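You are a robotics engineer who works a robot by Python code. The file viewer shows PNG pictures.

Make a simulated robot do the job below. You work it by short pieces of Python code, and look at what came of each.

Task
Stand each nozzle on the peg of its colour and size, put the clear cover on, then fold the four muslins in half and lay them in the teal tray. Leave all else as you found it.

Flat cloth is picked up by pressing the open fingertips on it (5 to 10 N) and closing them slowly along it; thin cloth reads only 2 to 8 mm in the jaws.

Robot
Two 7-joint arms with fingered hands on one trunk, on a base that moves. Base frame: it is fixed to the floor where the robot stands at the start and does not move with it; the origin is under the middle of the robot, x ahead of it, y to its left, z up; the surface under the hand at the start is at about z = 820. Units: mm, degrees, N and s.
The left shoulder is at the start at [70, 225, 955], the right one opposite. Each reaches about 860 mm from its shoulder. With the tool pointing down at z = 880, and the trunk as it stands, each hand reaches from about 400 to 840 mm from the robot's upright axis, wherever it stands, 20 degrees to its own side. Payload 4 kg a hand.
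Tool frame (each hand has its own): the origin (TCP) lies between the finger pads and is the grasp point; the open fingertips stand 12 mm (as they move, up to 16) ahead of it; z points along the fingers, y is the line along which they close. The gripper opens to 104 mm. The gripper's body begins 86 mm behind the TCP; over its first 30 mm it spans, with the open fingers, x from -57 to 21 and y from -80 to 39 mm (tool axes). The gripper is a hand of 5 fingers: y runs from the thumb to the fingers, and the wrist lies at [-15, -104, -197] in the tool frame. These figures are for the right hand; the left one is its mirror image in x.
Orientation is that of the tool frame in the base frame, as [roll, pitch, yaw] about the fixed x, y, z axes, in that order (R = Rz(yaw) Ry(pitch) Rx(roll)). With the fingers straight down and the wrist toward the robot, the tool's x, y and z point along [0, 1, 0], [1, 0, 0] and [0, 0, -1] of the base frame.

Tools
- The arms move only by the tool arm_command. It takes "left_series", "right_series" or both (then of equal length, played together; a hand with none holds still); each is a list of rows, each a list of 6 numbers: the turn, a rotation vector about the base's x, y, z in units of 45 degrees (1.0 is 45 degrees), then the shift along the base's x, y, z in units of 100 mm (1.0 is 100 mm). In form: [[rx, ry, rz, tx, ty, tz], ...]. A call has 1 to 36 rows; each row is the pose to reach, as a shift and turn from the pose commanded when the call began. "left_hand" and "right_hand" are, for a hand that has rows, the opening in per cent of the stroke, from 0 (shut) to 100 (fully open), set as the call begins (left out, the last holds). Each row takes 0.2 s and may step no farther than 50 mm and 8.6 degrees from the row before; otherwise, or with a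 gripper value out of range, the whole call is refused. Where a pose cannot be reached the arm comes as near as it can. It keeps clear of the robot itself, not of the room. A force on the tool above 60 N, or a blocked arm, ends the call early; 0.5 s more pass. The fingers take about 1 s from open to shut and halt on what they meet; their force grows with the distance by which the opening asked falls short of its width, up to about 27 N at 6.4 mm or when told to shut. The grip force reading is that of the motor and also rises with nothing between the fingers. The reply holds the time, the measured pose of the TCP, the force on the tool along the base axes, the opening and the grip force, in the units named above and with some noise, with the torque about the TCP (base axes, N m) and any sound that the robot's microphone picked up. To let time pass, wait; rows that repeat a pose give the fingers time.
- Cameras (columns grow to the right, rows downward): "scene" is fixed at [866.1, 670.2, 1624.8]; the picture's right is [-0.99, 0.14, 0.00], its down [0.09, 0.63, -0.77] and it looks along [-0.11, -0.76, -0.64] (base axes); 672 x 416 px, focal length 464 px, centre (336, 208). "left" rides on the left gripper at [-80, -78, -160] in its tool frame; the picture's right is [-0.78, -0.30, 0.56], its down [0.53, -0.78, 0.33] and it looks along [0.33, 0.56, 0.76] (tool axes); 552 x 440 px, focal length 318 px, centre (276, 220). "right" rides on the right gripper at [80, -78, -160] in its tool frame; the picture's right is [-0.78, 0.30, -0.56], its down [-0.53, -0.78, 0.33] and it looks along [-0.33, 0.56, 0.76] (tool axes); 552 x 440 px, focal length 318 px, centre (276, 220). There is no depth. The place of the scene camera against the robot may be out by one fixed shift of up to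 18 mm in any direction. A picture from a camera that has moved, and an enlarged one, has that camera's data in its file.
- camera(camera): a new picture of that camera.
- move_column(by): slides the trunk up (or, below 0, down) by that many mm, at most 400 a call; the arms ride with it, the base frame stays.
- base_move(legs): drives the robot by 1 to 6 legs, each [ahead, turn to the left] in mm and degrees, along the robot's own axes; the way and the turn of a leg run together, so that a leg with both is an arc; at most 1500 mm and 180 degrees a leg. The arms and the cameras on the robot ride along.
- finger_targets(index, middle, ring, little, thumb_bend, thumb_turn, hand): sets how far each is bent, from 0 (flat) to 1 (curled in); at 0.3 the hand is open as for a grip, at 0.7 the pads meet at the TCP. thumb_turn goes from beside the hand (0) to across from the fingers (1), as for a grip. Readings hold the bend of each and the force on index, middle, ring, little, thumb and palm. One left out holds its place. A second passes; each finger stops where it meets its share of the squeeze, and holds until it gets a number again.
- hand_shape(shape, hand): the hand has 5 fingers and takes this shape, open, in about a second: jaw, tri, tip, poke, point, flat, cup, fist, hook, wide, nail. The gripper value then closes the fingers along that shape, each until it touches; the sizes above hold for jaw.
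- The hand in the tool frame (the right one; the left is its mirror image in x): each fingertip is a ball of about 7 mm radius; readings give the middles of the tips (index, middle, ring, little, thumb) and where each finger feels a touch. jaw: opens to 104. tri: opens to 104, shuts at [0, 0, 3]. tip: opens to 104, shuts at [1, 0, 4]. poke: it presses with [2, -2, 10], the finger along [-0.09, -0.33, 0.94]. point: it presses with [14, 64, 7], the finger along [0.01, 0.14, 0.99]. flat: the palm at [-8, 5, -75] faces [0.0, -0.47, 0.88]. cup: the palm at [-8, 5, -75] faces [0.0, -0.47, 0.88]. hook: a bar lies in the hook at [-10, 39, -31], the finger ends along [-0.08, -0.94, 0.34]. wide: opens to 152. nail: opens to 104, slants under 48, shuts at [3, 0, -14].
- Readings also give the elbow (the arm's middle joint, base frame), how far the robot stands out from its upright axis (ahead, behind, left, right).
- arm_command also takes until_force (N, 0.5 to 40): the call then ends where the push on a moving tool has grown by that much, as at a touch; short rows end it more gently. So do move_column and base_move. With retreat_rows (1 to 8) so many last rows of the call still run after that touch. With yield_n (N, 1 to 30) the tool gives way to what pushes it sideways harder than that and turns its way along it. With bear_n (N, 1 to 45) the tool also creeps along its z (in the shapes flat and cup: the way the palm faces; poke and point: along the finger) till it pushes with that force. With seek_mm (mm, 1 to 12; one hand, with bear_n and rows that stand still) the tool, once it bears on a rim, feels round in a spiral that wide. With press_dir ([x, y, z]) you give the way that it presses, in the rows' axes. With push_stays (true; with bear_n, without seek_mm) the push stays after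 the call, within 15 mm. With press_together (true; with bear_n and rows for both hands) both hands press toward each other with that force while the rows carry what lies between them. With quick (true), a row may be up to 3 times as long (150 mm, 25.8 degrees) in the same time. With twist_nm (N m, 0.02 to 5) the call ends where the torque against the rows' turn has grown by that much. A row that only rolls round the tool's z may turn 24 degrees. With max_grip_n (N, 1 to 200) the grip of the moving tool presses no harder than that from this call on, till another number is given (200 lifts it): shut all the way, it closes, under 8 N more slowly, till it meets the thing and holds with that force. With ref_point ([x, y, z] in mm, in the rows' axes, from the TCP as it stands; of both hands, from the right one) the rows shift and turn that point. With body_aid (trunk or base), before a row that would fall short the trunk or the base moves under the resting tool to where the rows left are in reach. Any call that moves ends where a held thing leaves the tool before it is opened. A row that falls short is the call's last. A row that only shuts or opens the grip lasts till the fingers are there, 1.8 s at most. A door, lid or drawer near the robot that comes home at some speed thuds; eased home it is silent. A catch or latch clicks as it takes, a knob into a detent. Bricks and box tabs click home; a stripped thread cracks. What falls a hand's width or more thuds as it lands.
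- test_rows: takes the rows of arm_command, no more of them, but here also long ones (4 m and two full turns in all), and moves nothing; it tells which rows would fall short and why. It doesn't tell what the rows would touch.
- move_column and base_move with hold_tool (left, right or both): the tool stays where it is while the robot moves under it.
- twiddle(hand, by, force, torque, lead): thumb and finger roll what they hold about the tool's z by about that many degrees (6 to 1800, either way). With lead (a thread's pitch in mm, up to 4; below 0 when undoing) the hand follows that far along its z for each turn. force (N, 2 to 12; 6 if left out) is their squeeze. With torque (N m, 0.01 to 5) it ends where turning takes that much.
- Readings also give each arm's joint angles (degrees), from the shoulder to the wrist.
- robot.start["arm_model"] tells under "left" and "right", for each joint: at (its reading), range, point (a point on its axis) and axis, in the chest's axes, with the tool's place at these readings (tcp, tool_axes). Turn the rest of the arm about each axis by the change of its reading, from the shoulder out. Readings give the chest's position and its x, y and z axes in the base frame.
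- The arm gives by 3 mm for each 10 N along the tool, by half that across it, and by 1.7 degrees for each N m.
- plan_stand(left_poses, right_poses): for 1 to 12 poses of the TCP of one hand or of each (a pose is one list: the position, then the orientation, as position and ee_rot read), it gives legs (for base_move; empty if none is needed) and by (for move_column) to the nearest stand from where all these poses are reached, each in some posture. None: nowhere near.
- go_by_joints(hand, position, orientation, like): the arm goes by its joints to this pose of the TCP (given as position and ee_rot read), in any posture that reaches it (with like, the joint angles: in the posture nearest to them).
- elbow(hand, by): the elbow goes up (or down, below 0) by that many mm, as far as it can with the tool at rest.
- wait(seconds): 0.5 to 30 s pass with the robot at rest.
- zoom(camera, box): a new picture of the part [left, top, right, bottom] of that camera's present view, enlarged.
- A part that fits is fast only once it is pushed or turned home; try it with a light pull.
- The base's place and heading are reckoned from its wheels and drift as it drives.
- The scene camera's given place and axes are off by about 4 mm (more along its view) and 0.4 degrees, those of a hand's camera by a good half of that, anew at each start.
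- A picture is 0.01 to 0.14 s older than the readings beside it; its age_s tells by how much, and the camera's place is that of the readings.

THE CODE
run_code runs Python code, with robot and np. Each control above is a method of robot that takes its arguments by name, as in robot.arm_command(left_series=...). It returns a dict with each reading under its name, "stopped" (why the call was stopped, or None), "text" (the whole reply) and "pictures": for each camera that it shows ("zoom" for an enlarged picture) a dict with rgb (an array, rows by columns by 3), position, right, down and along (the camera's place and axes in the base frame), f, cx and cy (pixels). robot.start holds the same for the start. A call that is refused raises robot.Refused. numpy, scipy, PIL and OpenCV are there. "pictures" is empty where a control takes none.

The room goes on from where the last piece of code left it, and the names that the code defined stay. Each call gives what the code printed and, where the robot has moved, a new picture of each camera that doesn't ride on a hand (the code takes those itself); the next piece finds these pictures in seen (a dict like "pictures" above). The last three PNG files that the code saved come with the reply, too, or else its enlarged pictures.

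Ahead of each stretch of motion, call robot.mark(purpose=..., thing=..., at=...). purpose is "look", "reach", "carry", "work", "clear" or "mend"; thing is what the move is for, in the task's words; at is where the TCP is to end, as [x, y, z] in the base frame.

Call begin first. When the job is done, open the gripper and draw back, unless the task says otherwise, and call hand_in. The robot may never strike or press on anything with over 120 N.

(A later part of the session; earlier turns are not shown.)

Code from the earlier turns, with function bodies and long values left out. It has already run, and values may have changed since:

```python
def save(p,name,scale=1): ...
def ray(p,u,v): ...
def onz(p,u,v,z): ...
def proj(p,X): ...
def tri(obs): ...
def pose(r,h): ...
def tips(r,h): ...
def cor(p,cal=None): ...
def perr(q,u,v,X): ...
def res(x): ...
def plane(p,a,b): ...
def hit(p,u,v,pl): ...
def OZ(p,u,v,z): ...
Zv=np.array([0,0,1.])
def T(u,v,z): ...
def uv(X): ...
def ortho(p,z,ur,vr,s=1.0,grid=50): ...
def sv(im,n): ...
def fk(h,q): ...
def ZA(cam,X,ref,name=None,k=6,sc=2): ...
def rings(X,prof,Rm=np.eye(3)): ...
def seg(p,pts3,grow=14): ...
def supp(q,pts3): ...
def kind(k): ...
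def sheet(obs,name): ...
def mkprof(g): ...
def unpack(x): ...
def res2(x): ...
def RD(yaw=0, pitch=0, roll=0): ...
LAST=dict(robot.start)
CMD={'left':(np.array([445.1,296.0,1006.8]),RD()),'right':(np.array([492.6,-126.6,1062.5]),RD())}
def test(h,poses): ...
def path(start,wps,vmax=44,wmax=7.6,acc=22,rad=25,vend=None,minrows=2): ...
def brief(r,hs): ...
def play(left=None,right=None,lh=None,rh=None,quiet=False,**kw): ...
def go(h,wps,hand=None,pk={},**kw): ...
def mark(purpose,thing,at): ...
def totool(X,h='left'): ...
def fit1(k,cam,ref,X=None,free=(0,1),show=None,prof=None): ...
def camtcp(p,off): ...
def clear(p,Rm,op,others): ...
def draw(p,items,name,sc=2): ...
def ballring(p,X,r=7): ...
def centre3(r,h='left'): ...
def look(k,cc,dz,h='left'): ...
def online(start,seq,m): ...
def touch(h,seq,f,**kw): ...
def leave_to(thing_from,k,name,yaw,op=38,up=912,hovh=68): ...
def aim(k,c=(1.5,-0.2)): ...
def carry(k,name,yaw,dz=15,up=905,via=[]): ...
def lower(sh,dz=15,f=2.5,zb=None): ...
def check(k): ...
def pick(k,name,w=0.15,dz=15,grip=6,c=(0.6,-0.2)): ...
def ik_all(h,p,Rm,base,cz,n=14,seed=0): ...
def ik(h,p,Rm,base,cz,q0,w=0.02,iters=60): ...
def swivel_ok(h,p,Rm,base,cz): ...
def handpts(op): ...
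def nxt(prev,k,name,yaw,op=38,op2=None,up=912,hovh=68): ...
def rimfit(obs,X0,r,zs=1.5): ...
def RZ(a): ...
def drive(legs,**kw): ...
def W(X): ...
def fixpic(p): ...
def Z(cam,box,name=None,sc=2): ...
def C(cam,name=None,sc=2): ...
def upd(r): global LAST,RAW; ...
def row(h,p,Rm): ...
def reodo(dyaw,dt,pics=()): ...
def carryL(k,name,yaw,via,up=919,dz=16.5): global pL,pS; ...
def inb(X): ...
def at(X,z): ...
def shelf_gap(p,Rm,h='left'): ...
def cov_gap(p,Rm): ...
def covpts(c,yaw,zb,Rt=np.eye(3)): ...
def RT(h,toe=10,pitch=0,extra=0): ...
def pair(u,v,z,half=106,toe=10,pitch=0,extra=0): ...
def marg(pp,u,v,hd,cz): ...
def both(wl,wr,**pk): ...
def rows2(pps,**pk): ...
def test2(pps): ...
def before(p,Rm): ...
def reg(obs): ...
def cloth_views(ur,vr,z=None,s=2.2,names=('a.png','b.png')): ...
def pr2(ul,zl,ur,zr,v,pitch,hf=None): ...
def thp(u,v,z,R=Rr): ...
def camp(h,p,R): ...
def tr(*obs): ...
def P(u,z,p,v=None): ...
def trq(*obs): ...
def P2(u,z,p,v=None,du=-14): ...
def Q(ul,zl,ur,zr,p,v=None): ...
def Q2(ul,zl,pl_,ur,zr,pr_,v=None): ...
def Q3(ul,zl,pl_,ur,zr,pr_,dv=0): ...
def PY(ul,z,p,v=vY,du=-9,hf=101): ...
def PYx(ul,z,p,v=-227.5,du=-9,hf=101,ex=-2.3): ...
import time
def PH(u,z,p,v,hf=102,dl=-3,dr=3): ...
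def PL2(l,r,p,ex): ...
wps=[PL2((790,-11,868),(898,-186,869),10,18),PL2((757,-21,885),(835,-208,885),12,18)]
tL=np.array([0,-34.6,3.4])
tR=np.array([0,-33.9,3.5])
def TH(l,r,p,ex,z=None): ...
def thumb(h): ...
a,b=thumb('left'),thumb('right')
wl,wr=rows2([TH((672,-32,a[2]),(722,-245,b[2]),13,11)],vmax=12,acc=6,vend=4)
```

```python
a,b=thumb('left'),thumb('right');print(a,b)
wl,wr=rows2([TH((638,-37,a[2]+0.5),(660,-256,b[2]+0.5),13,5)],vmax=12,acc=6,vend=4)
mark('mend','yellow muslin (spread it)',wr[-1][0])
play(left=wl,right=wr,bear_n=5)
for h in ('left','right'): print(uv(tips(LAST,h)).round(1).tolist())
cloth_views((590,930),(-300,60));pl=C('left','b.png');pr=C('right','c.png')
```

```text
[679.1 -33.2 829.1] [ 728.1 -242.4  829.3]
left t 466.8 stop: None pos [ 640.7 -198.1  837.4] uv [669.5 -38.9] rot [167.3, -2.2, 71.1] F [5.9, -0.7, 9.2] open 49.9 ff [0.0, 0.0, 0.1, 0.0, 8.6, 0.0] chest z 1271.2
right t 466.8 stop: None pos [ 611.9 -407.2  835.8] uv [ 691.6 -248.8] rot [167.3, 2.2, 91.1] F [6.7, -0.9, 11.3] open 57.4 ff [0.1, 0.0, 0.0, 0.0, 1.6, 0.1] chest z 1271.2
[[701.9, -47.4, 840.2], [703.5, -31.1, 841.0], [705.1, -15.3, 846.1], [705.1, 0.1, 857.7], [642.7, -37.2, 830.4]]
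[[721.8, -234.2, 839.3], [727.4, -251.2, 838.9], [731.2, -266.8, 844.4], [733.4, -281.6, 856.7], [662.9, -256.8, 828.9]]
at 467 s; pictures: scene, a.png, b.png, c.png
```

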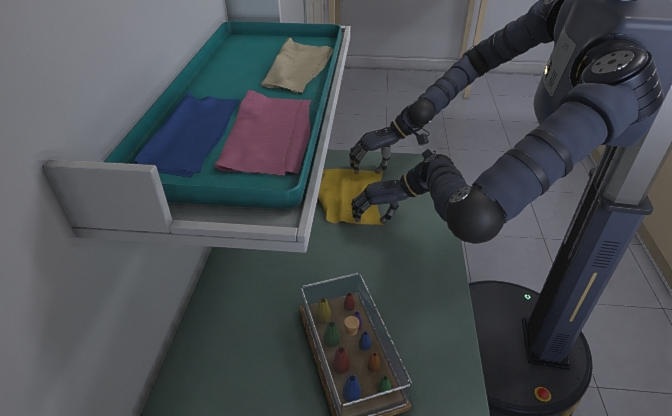

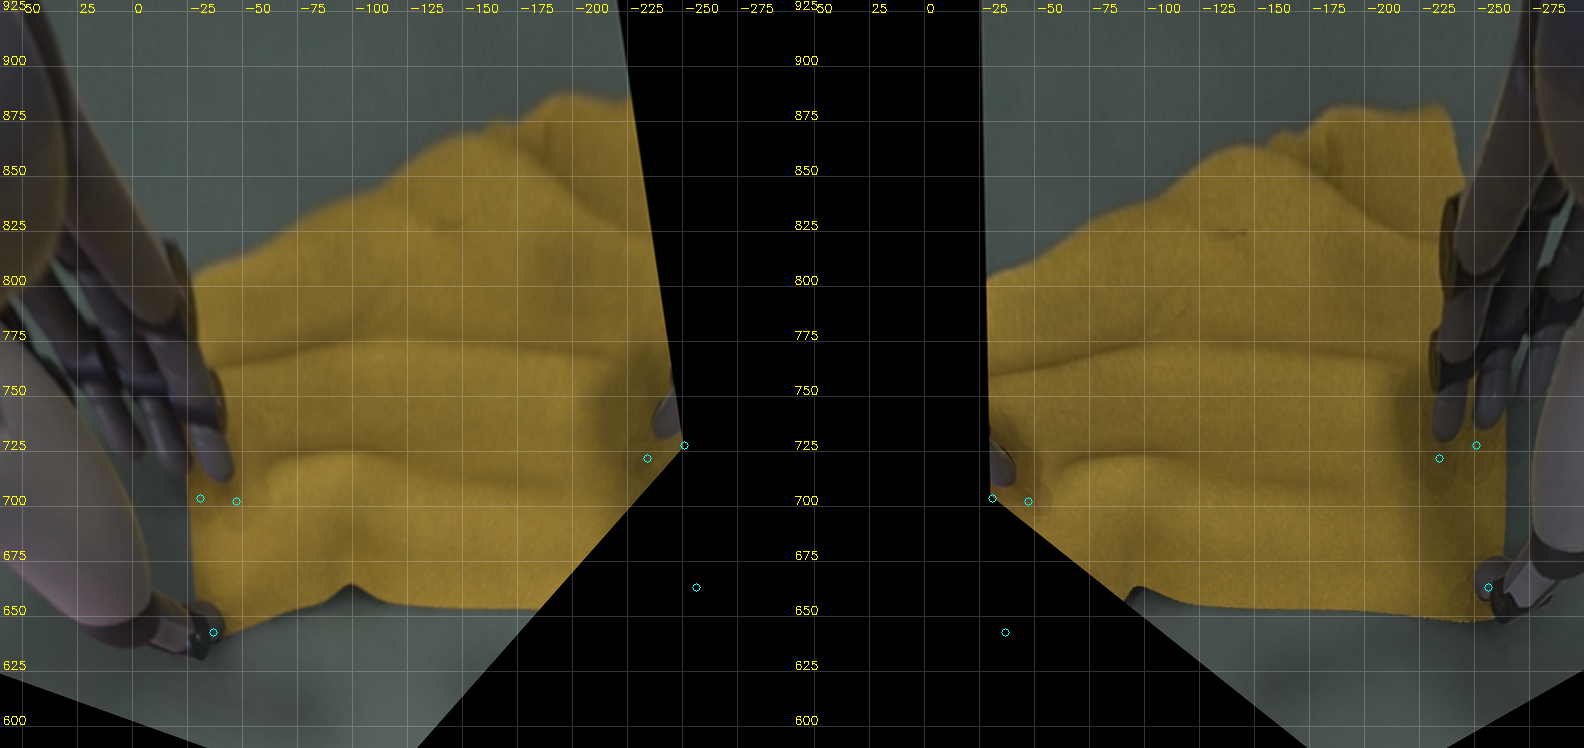

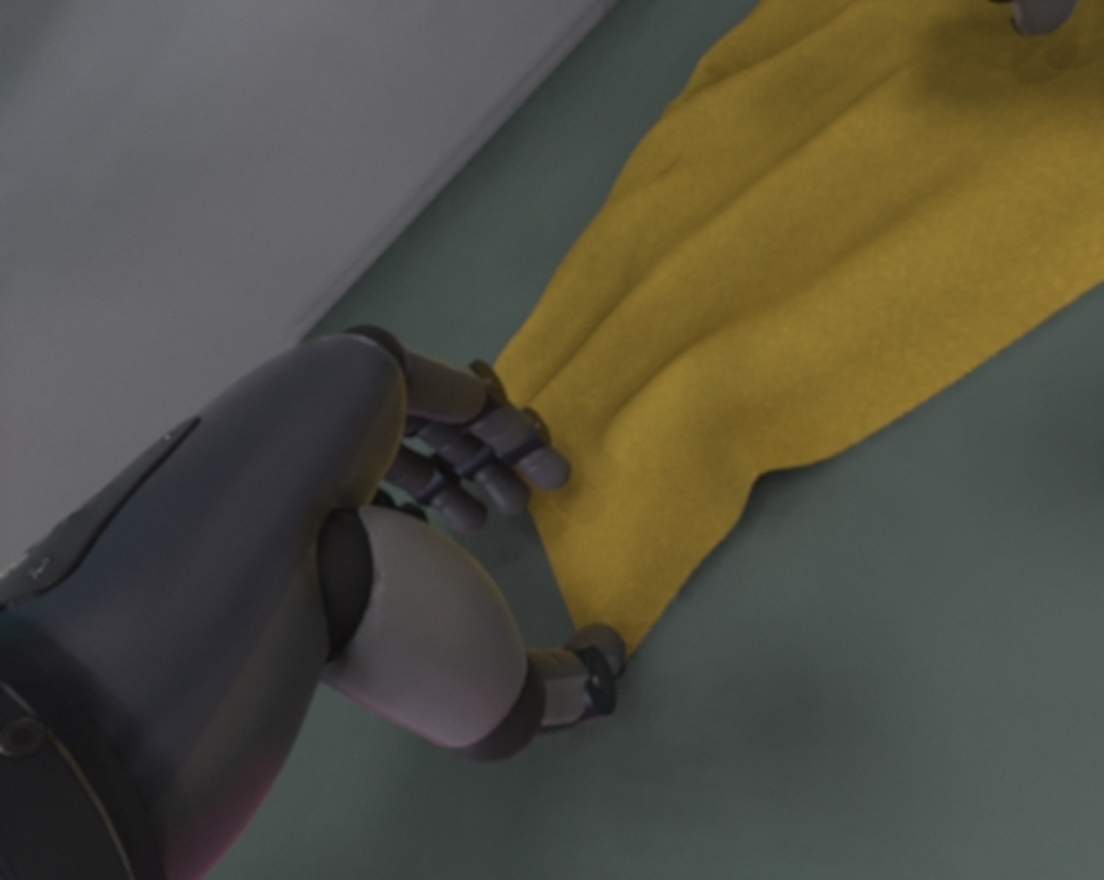

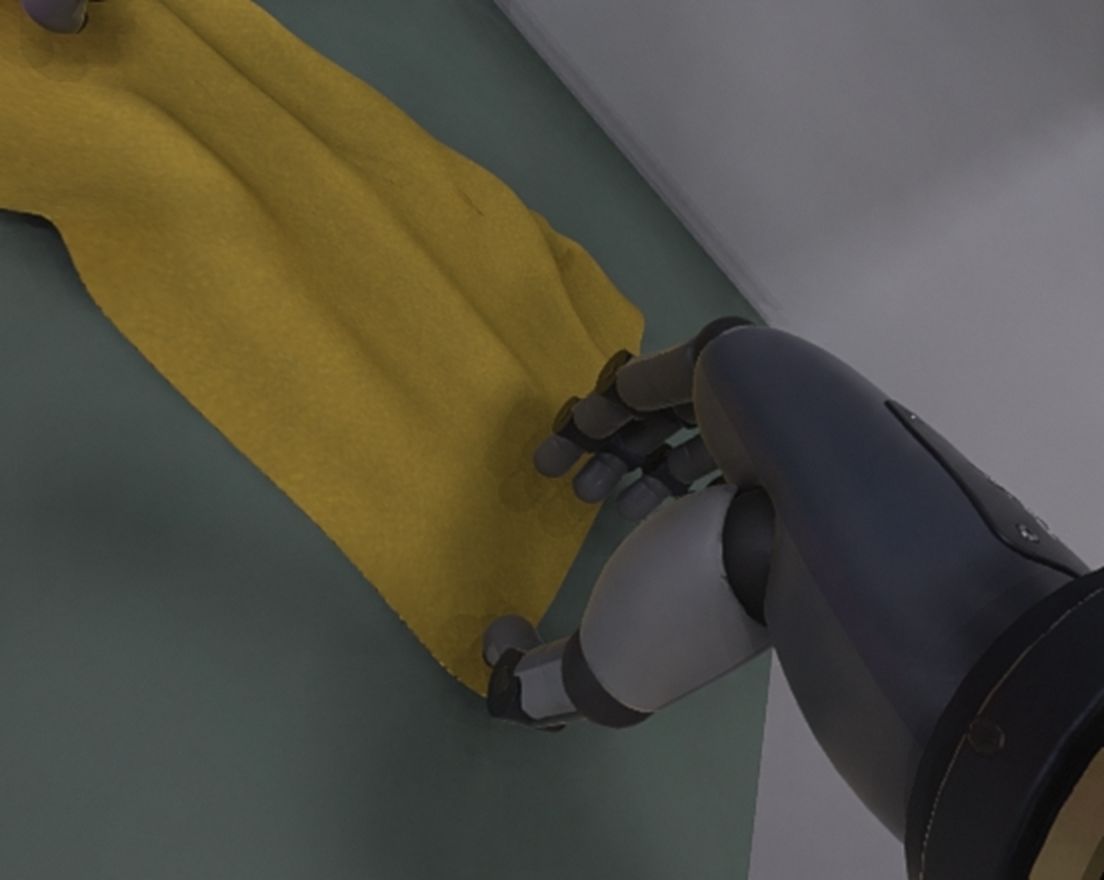

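```python
def TH2(l,r,p,toe=12,ex=1):
    Rl_,Rr_=RT('left',toe,p,ex),RT('right',toe,p,ex)
    return {'left':(T(*l)-Rl_@tL,Rl_),'right':(T(*r)-Rr_@tR,Rr_)}
w0={h:(CMD[h][0]+Zv*9,CMD[h][1]) for h in CMD}
wl,wr=rows2([w0,TH2((652,-42,839),(660,-250,839),4),TH2((653,-42,833),(660.5,-250,833),0)],vmax=22,wmax=6,acc=14,rad=5,vend=8)
print(len(wl),uv(wl[-1][0]),uv(wr[-1][0]))
r=robot.test_rows(left_series=[row('left',*q) for q in wl],right_series=[row('right',*q) for q in wr]);print(r['text'][:60])
mark('reach','yellow muslin (near corners)',wr[-1][0])
play(left=wl,right=wr)
for h in ('left','right'): print(uv(tips(LAST,h)).round(1).tolist())
cloth_views((590,930),(-300,60));pl=C('left','b.png');pr=C('right','c.png')
```

```text
5 [687.  -48.6 836.4] [ 693.5 -242.4  836.5]
every row is in reach
left fingertips at the last pose, as n
!! off by left [-1.9  0.1 -4.7]
!! off by right [-3.  -0.1 -3.7]
left t 468.3 stop: None pos [ 653.4 -211.6  831.7] uv [685.1 -48.9] rot [179.9, -0.1, 65.1] F [-1.1, 0.5, 3.1] open 51.4 ff [0.0, 0.1, 0.0, 0.1, 0.0, 0.0] chest z 1271.5
right t 468.3 stop: None pos [ 612.3 -401.6  832.8] uv [ 690.7 -243.2] rot [180.0, 0.4, 88.7] F [0.9, 1.5, 4.3] open 46.5 ff [0.0, 0.0, 0.1, 0.0, 0.0, 0.0] chest z 1271.5
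[[713.9, -60.3, 827.6], [719.1, -44.8, 827.7], [720.1, -28.2, 832.4], [724.5, -12.8, 844.8], [650.2, -42.5, 829.4]]
[[716.2, -230.9, 829.0], [723.4, -247.4, 828.9], [724.6, -264.5, 833.6], [729.7, -278.6, 844.6], [662.6, -249.2, 830.7]]
at 469 s; pictures: scene, a.png, b.png, c.png
```

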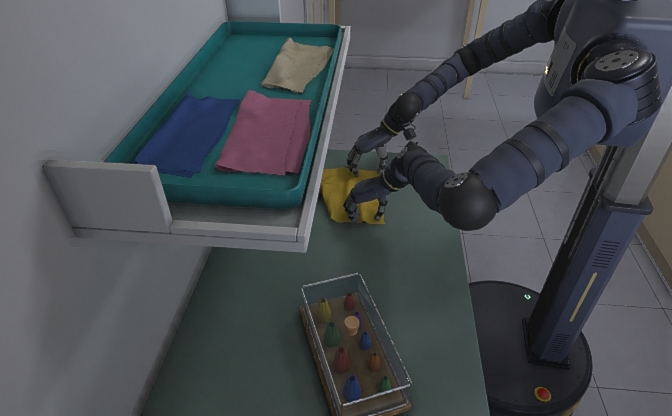

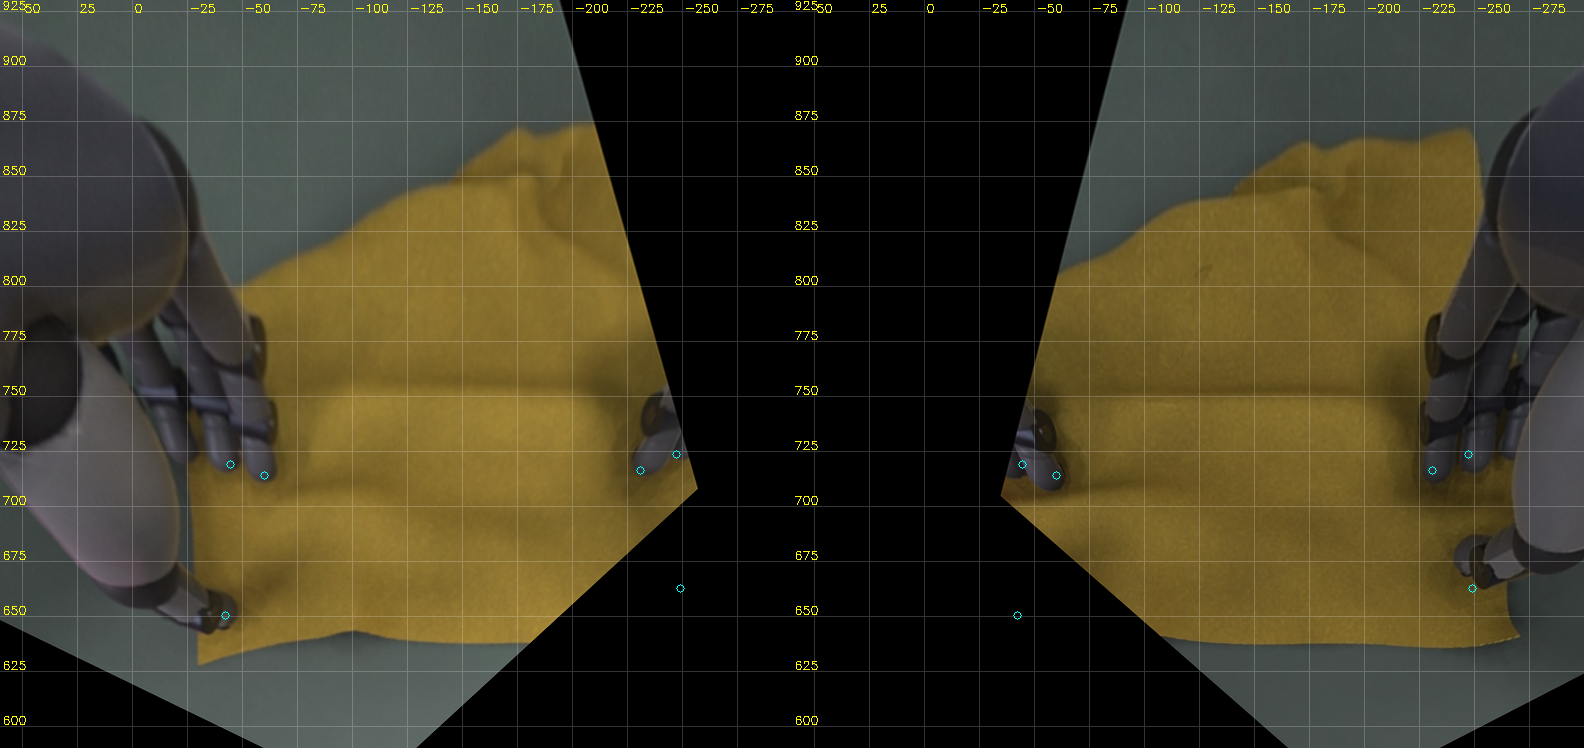

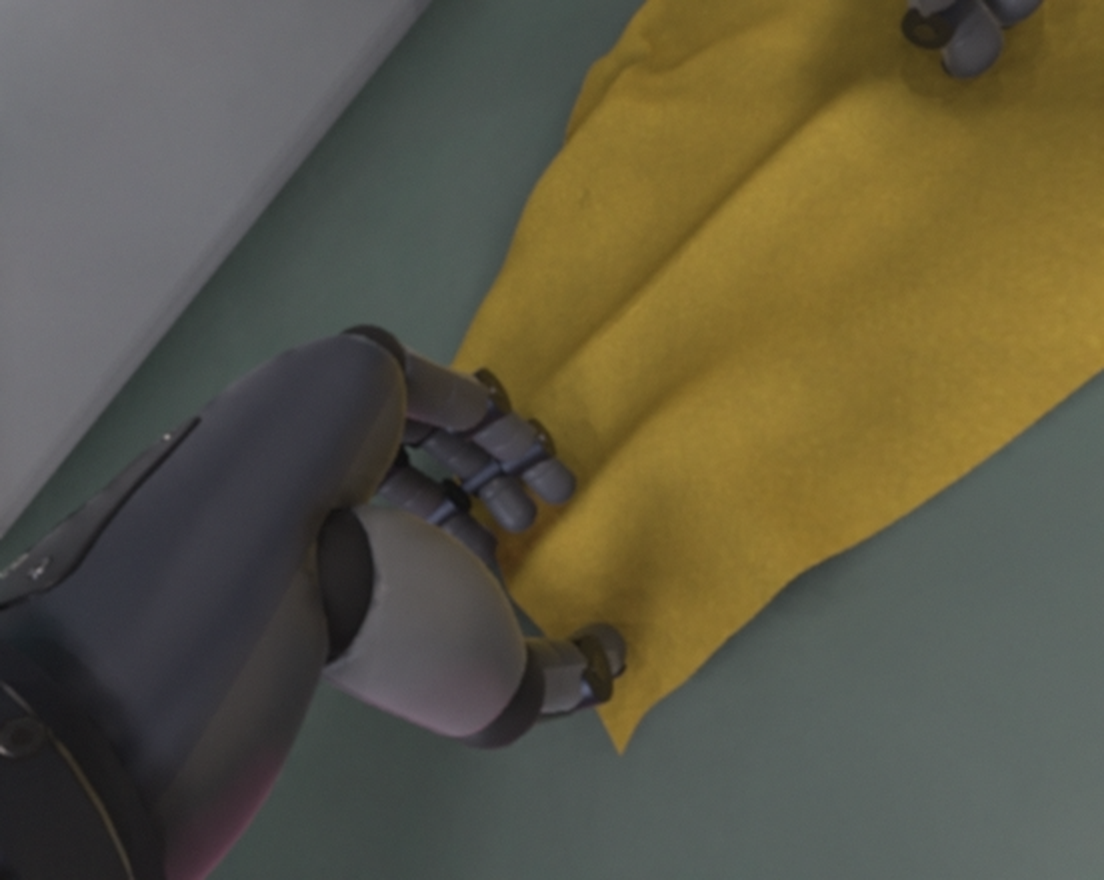

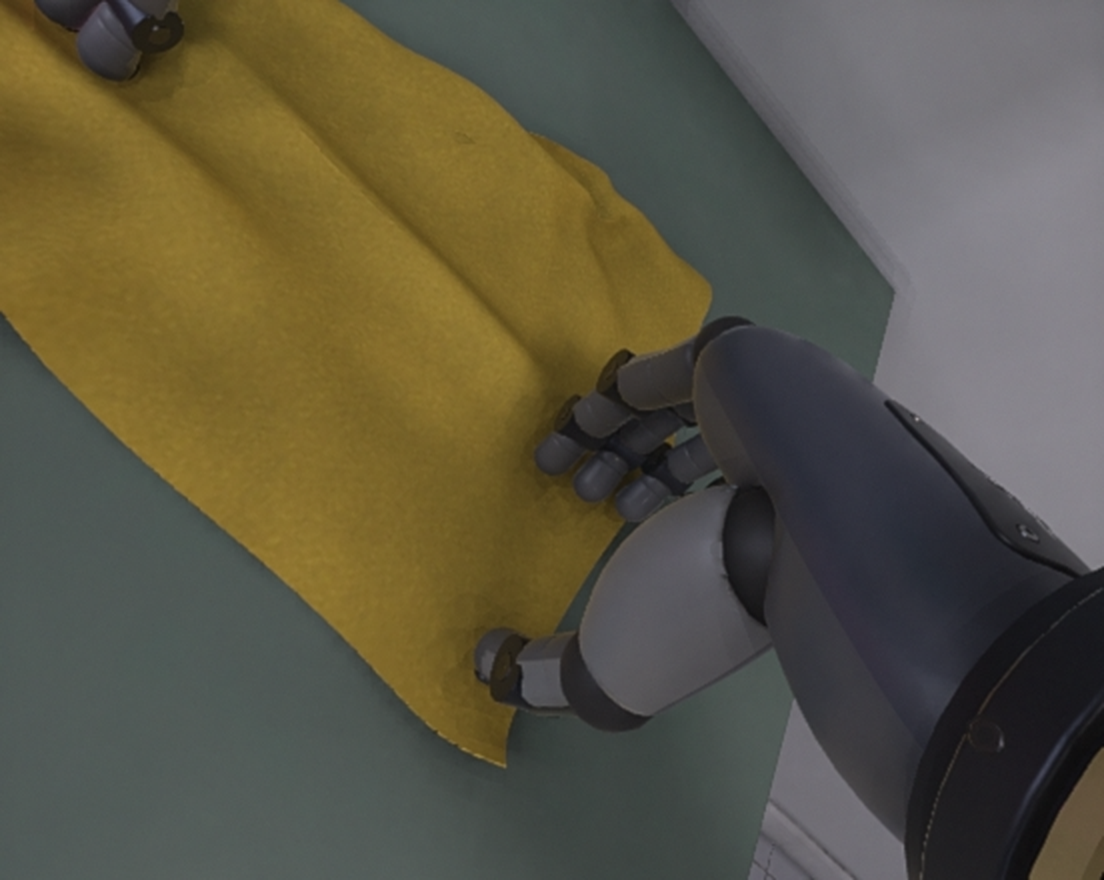

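```python
for h in CMD: CMD[h]=(pose(LAST,h)[0],CMD[h][1])
mark('reach','yellow muslin (near corners)',CMD['right'][0])
play(left=[CMD['left']]*4,right=[CMD['right']]*4,bear_n=6.5)
for h in ('left','right'): print(uv(tips(LAST,h)).round(1).tolist())
play(left=[CMD['left']]*10,right=[CMD['right']]*10,lh=0,rh=0,bear_n=5,max_grip_n=7.9)
for h in ('left','right'): print(uv(tips(LAST,h)).round(1).tolist())
time.sleep(1.2)
cloth_views((590,930),(-300,60));pl=C('left','b.png');pr=C('right','c.png')
```

```text
left t 470.4 stop: None pos [ 653.7 -212.   831.3] uv [685.5 -49.2] rot [-179.9, 0.0, 65.1] F [1.8, -0.2, 6.4] open 51.7 ff [0.1, 0.0, 0.0, 0.0, 0.0, 0.0] chest z 1271.5
right t 470.4 stop: None pos [ 611.5 -401.6  832.2] uv [ 689.9 -243.4] rot [180.0, 0.4, 88.7] F [-0.4, 0.6, 7.1] open 54.5 ff [0.1, 0.1, 0.0, 0.0, 0.0, 0.0] chest z 1271.5
[[720.3, -62.1, 828.4], [718.6, -44.3, 828.3], [722.7, -28.7, 831.0], [729.0, -13.9, 844.4], [654.2, -43.2, 828.5]]
[[721.3, -230.4, 828.0], [724.5, -247.2, 827.7], [729.1, -263.1, 832.8], [734.2, -277.2, 844.5], [655.2, -251.1, 829.1]]
left t 473.8 stop: stopped in row 1 (left hand): the held thing left the tool; the commanded pose is now the measured one pos [ 654.4 -210.7  833.7] uv [685.8 -47.8] rot [179.9, -0.1, 65.0] F [2.1, -1.1, 3.3] open 0.1 ff [0.0, 0.0, 0.1, 0.0, 0.0, 0.0] chest z 1272.1
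right t 473.8 stop: stopped in row 1 (left hand): the held thing left the tool; the commanded pose is now the measured one pos [ 611.8 -401.4  832.4] uv [ 690.1 -243.2] rot [180.0, 0.3, 88.9] F [-0.7, 0.6, 0.9] open 53.0 ff [0.1, 0.0, 0.0, 0.0, 0.0, 0.0] chest z 1272.1
[[690.3, -55.1, 830.1], [694.4, -38.9, 828.7], [691.6, -21.2, 832.0], [696.0, -6.0, 846.0], [675.9, -45.5, 830.8]]
[[720.5, -230.0, 828.2], [724.7, -246.8, 827.9], [729.4, -262.7, 832.9], [734.6, -276.8, 844.6], [656.0, -250.3, 829.6]]
at 474 s; pictures: scene, a.png, b.png, c.png
```

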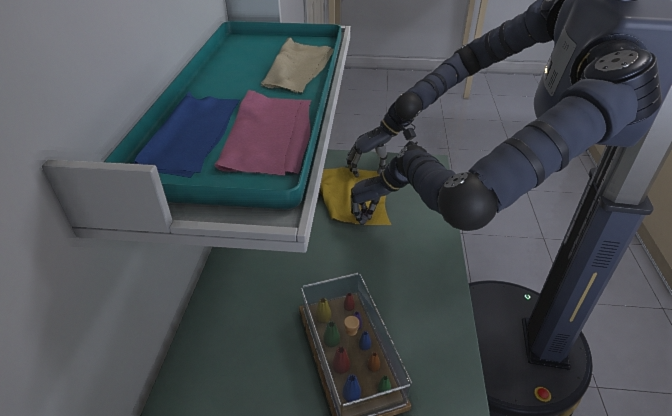

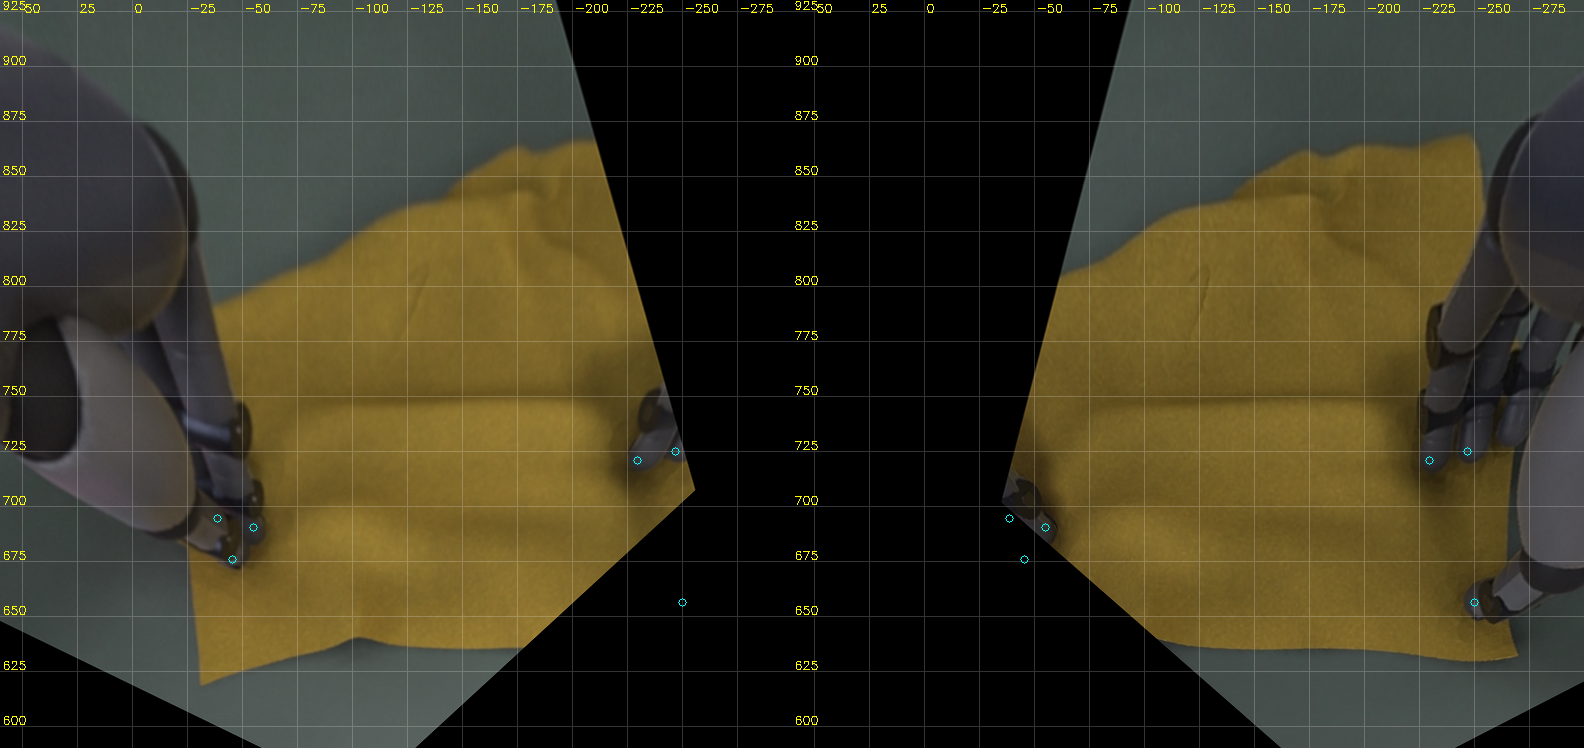

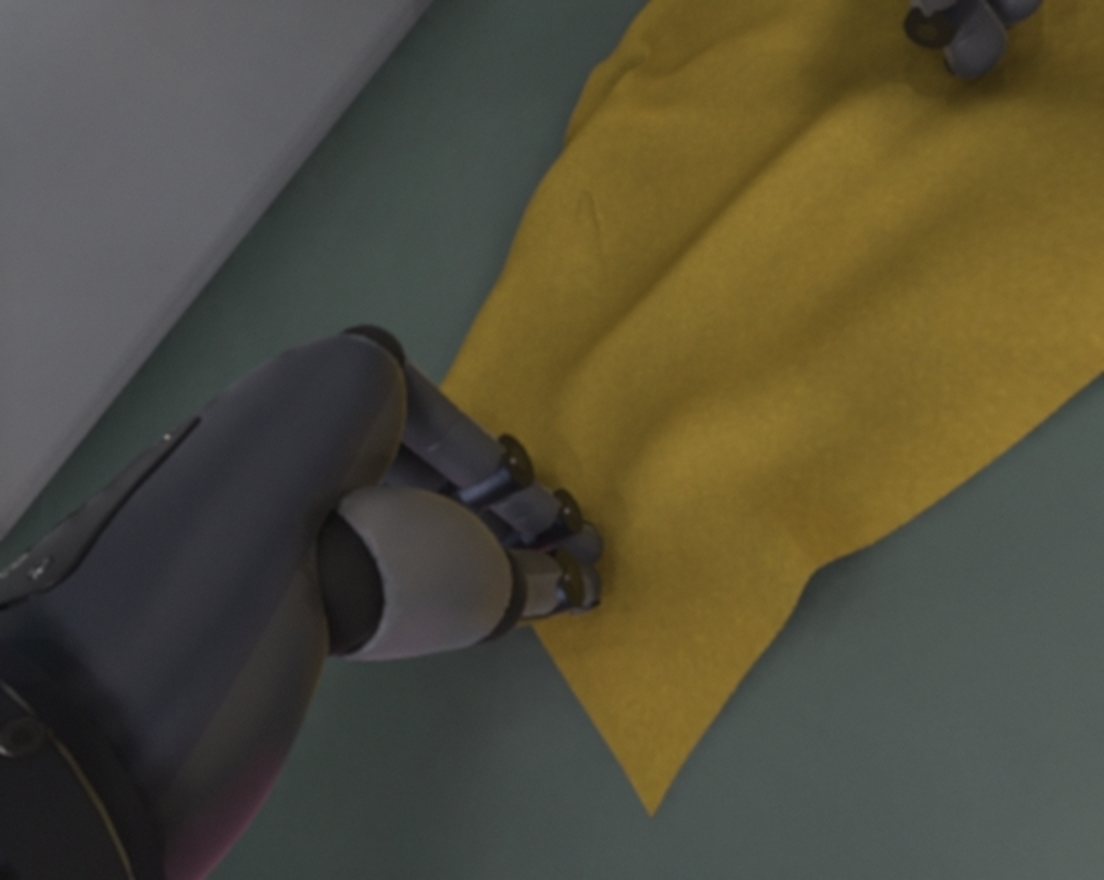

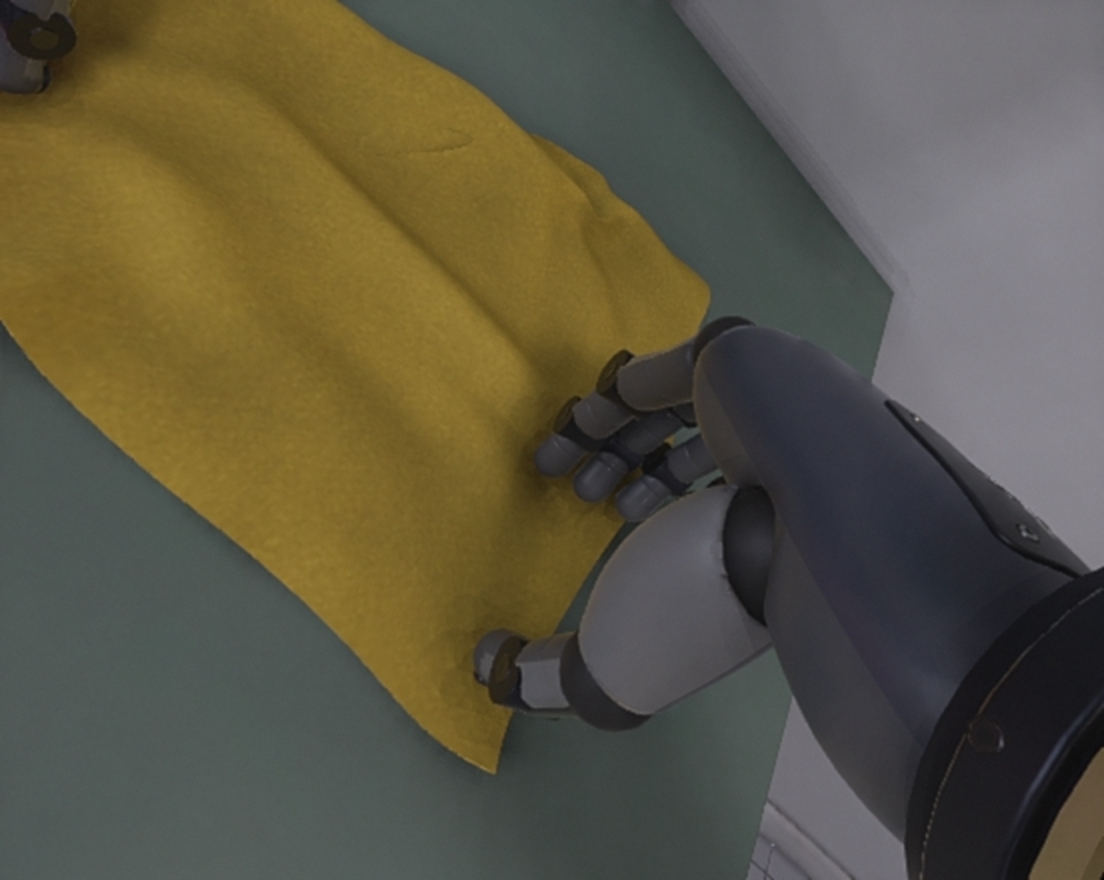

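```python
tL=np.array([0,-39.6,3.4]);tR=np.array([0,-39.2,3.5])
w0={h:(CMD[h][0]+Zv*(12 if h=='left' else 9),CMD[h][1]) for h in CMD}
wl,wr=rows2([w0],vmax=12,acc=10,vend=6)
mark('mend','yellow muslin (near corners)',wr[-1][0])
play(left=wl,right=wr,max_grip_n=200,quiet=True)
w1=TH2((640,-44,842),(647,-250,841),1.6);w2=TH2((640,-44,834),(647,-250,834),1.6)
wl=[w1['left']]*3+[w2['left']];wr=[w1['right']]*3+[w2['right']]
play(left=wl,right=wr,lh=60,rh=60)
play(left=[CMD['left']]*5,right=[CMD['right']]*5,bear_n=8.5)
for h in ('left','right'): print(uv(tips(LAST,h)).round(1).tolist(),LAST[h+'_ft_torque'],LAST[h+'_fingertips'])
cloth_views((590,930),(-300,60));pl=C('left','b.png');pr=C('right','c.png')
```

```text
!! off by left [-0.6 -1.1 -2.9]
left t 476.5 stop: None pos [ 646.  -213.8  835.6] uv [678.4 -52.8] rot [178.7, -0.5, 65.1] F [-1.5, 0.3, 0.9] open 62.3 ff [0.0, 0.1, 0.0, 0.1, 0.0, 0.1] chest z 1272.2
right t 476.5 stop: None pos [ 608.4 -398.2  837. ] uv [ 686.1 -240.9] rot [178.8, 0.5, 88.8] F [0.5, 0.0, 0.3] open 61.3 ff [0.0, 0.0, 0.0, 0.1, 0.1, 0.0] chest z 1272.2
left t 478.0 stop: None pos [ 645.9 -213.4  834. ] uv [678.2 -52.5] rot [178.9, -0.3, 64.9] F [0.1, -0.1, 9.4] open 64.5 ff [0.0, 0.0, 0.1, 0.0, 0.1, 0.1] chest z 1271.2
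right t 478.0 stop: None pos [ 608.3 -397.1  832.9] uv [ 685.7 -239.8] rot [179.0, 0.5, 88.9] F [-0.2, -0.5, 9.0] open 63.7 ff [0.0, 0.0, 0.0, 0.0, 0.0, 0.1] chest z 1271.2
[[714.3, -66.0, 829.8], [717.7, -48.9, 831.6], [722.2, -33.8, 834.9], [726.3, -18.0, 847.7], [640.3, -43.4, 830.1]] [0.2, 0.37, -0.03] [[-6.3, 38.0, 4.9], [11.2, 38.0, 3.2], [26.9, 39.5, 0.0], [43.2, 40.7, -12.7], [1.5, -39.0, 3.2]]
[[720.8, -225.5, 830.1], [725.4, -242.4, 830.1], [730.0, -258.1, 833.4], [733.7, -273.1, 845.6], [646.9, -249.6, 829.5]] [0.01, 0.4, 0.05] [[6.2, 37.3, 3.4], [-11.3, 38.1, 3.6], [-27.6, 39.2, 0.4], [-43.2, 39.7, -11.6], [-0.9, -40.1, 2.7]]
at 478 s; pictures: scene, a.png, b.png, c.png
```

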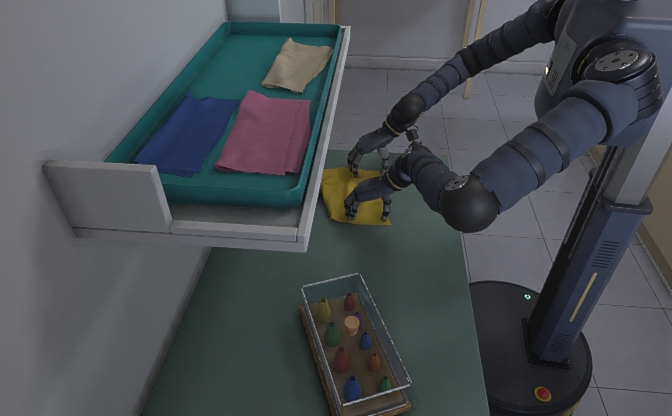

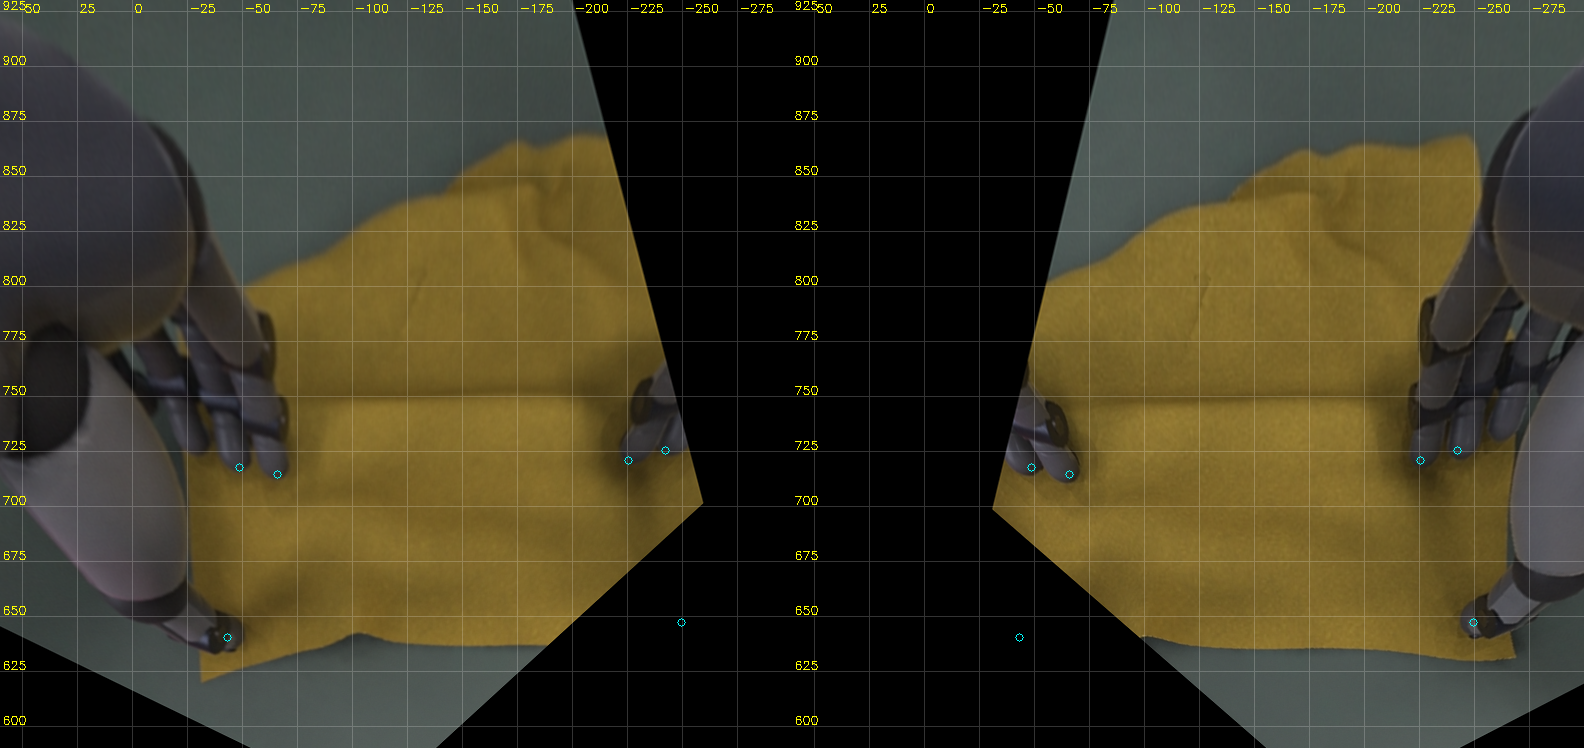

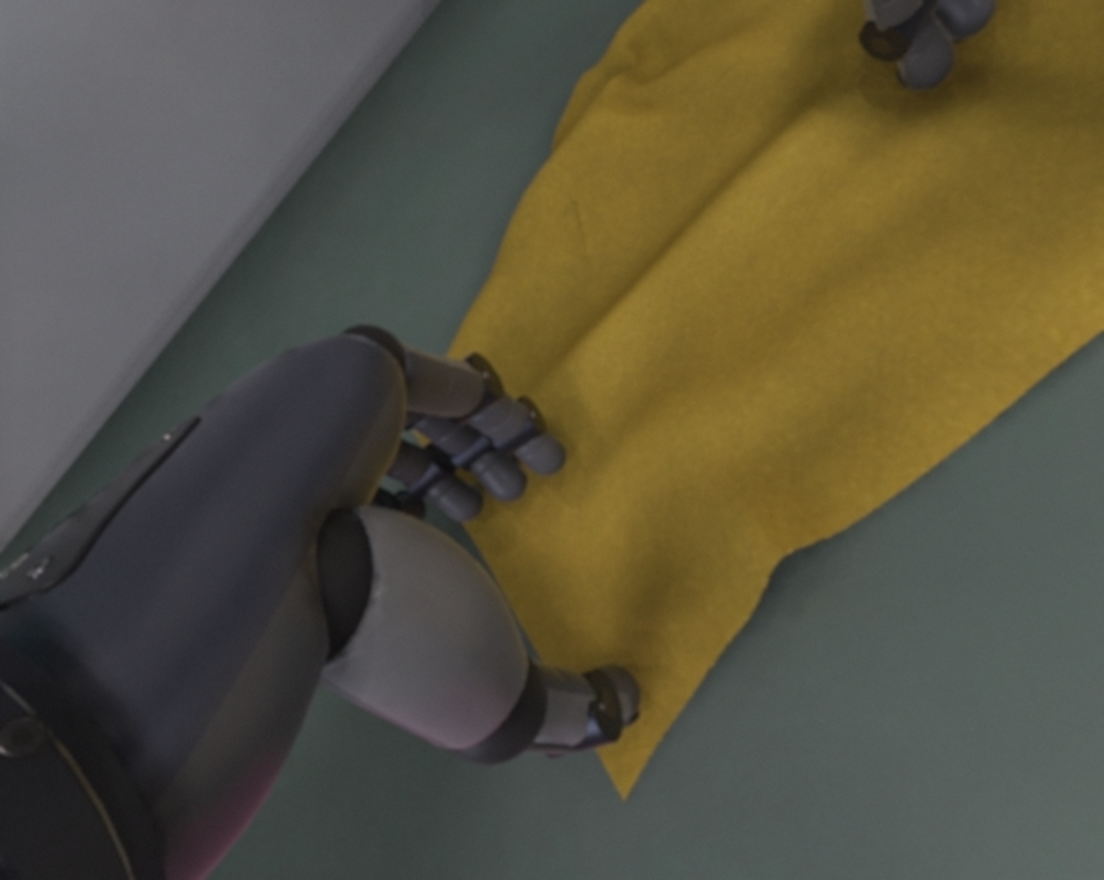

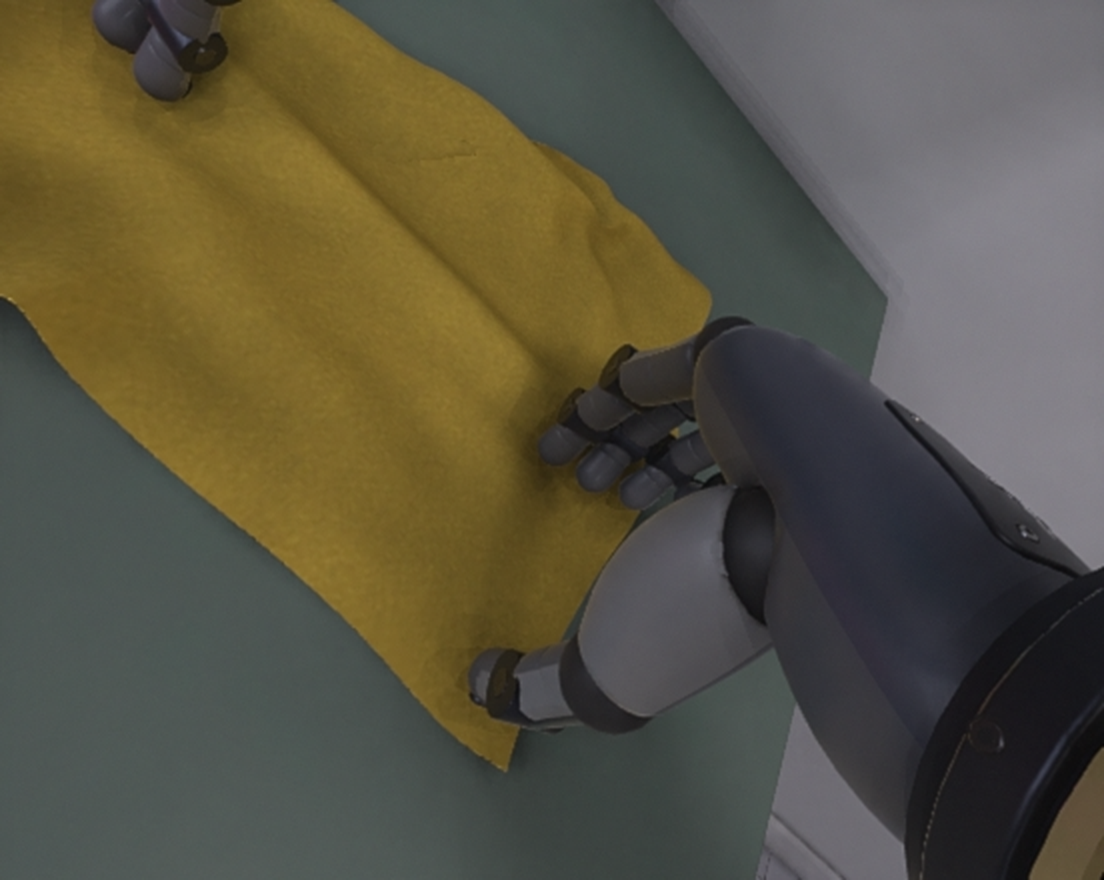

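```python
mark('reach','yellow muslin (near corners)',CMD['right'][0])
w2=TH2((640,-44,834),(647,-250,834),0.9)
l0=(CMD['left'][0],w2['left'][1]);r0=(CMD['right'][0],w2['right'][1])
play(left=[l0]*8,right=[r0]*8,lh=0,rh=0,bear_n=8,max_grip_n=11)
for h in ('left','right'): print(uv(tips(LAST,h)).round(1).tolist(),LAST[h+'_ft_torque'],LAST[h+'_grip_force'])
time.sleep(0.8)
cloth_views((590,930),(-300,60));pl=C('left','b.png');pr=C('right','c.png')
```

```text
left t 480.1 stop: None pos [ 646.4 -213.3  833.9] uv [678.7 -52.2] rot [178.7, 0.3, 65.4] F [1.3, -0.9, 6.8] open 34.8 ff [0.1, 0.0, 0.0, 0.0, 0.0, 0.0] chest z 1271.5
right t 480.1 stop: None pos [ 609.9 -396.8  833.2] uv [ 687.2 -239.1] rot [178.2, 0.0, 89.4] F [1.3, -0.5, 6.0] open 24.7 ff [0.1, 0.0, 0.1, 0.0, 0.0, 0.0] chest z 1271.5
[[690.4, -61.3, 830.4], [702.5, -45.4, 830.3], [693.1, -26.7, 834.1], [697.3, -12.1, 846.2], [640.7, -43.5, 829.8]] [0.0, 0.01, 0.03] 5.2
[[694.5, -231.2, 828.8], [699.9, -247.1, 828.8], [701.2, -264.5, 832.7], [714.1, -276.6, 845.5], [650.8, -249.0, 829.0]] [-0.06, 0.12, 0.03] 0.1
at 482 s; pictures: scene, a.png, b.png, c.png
```

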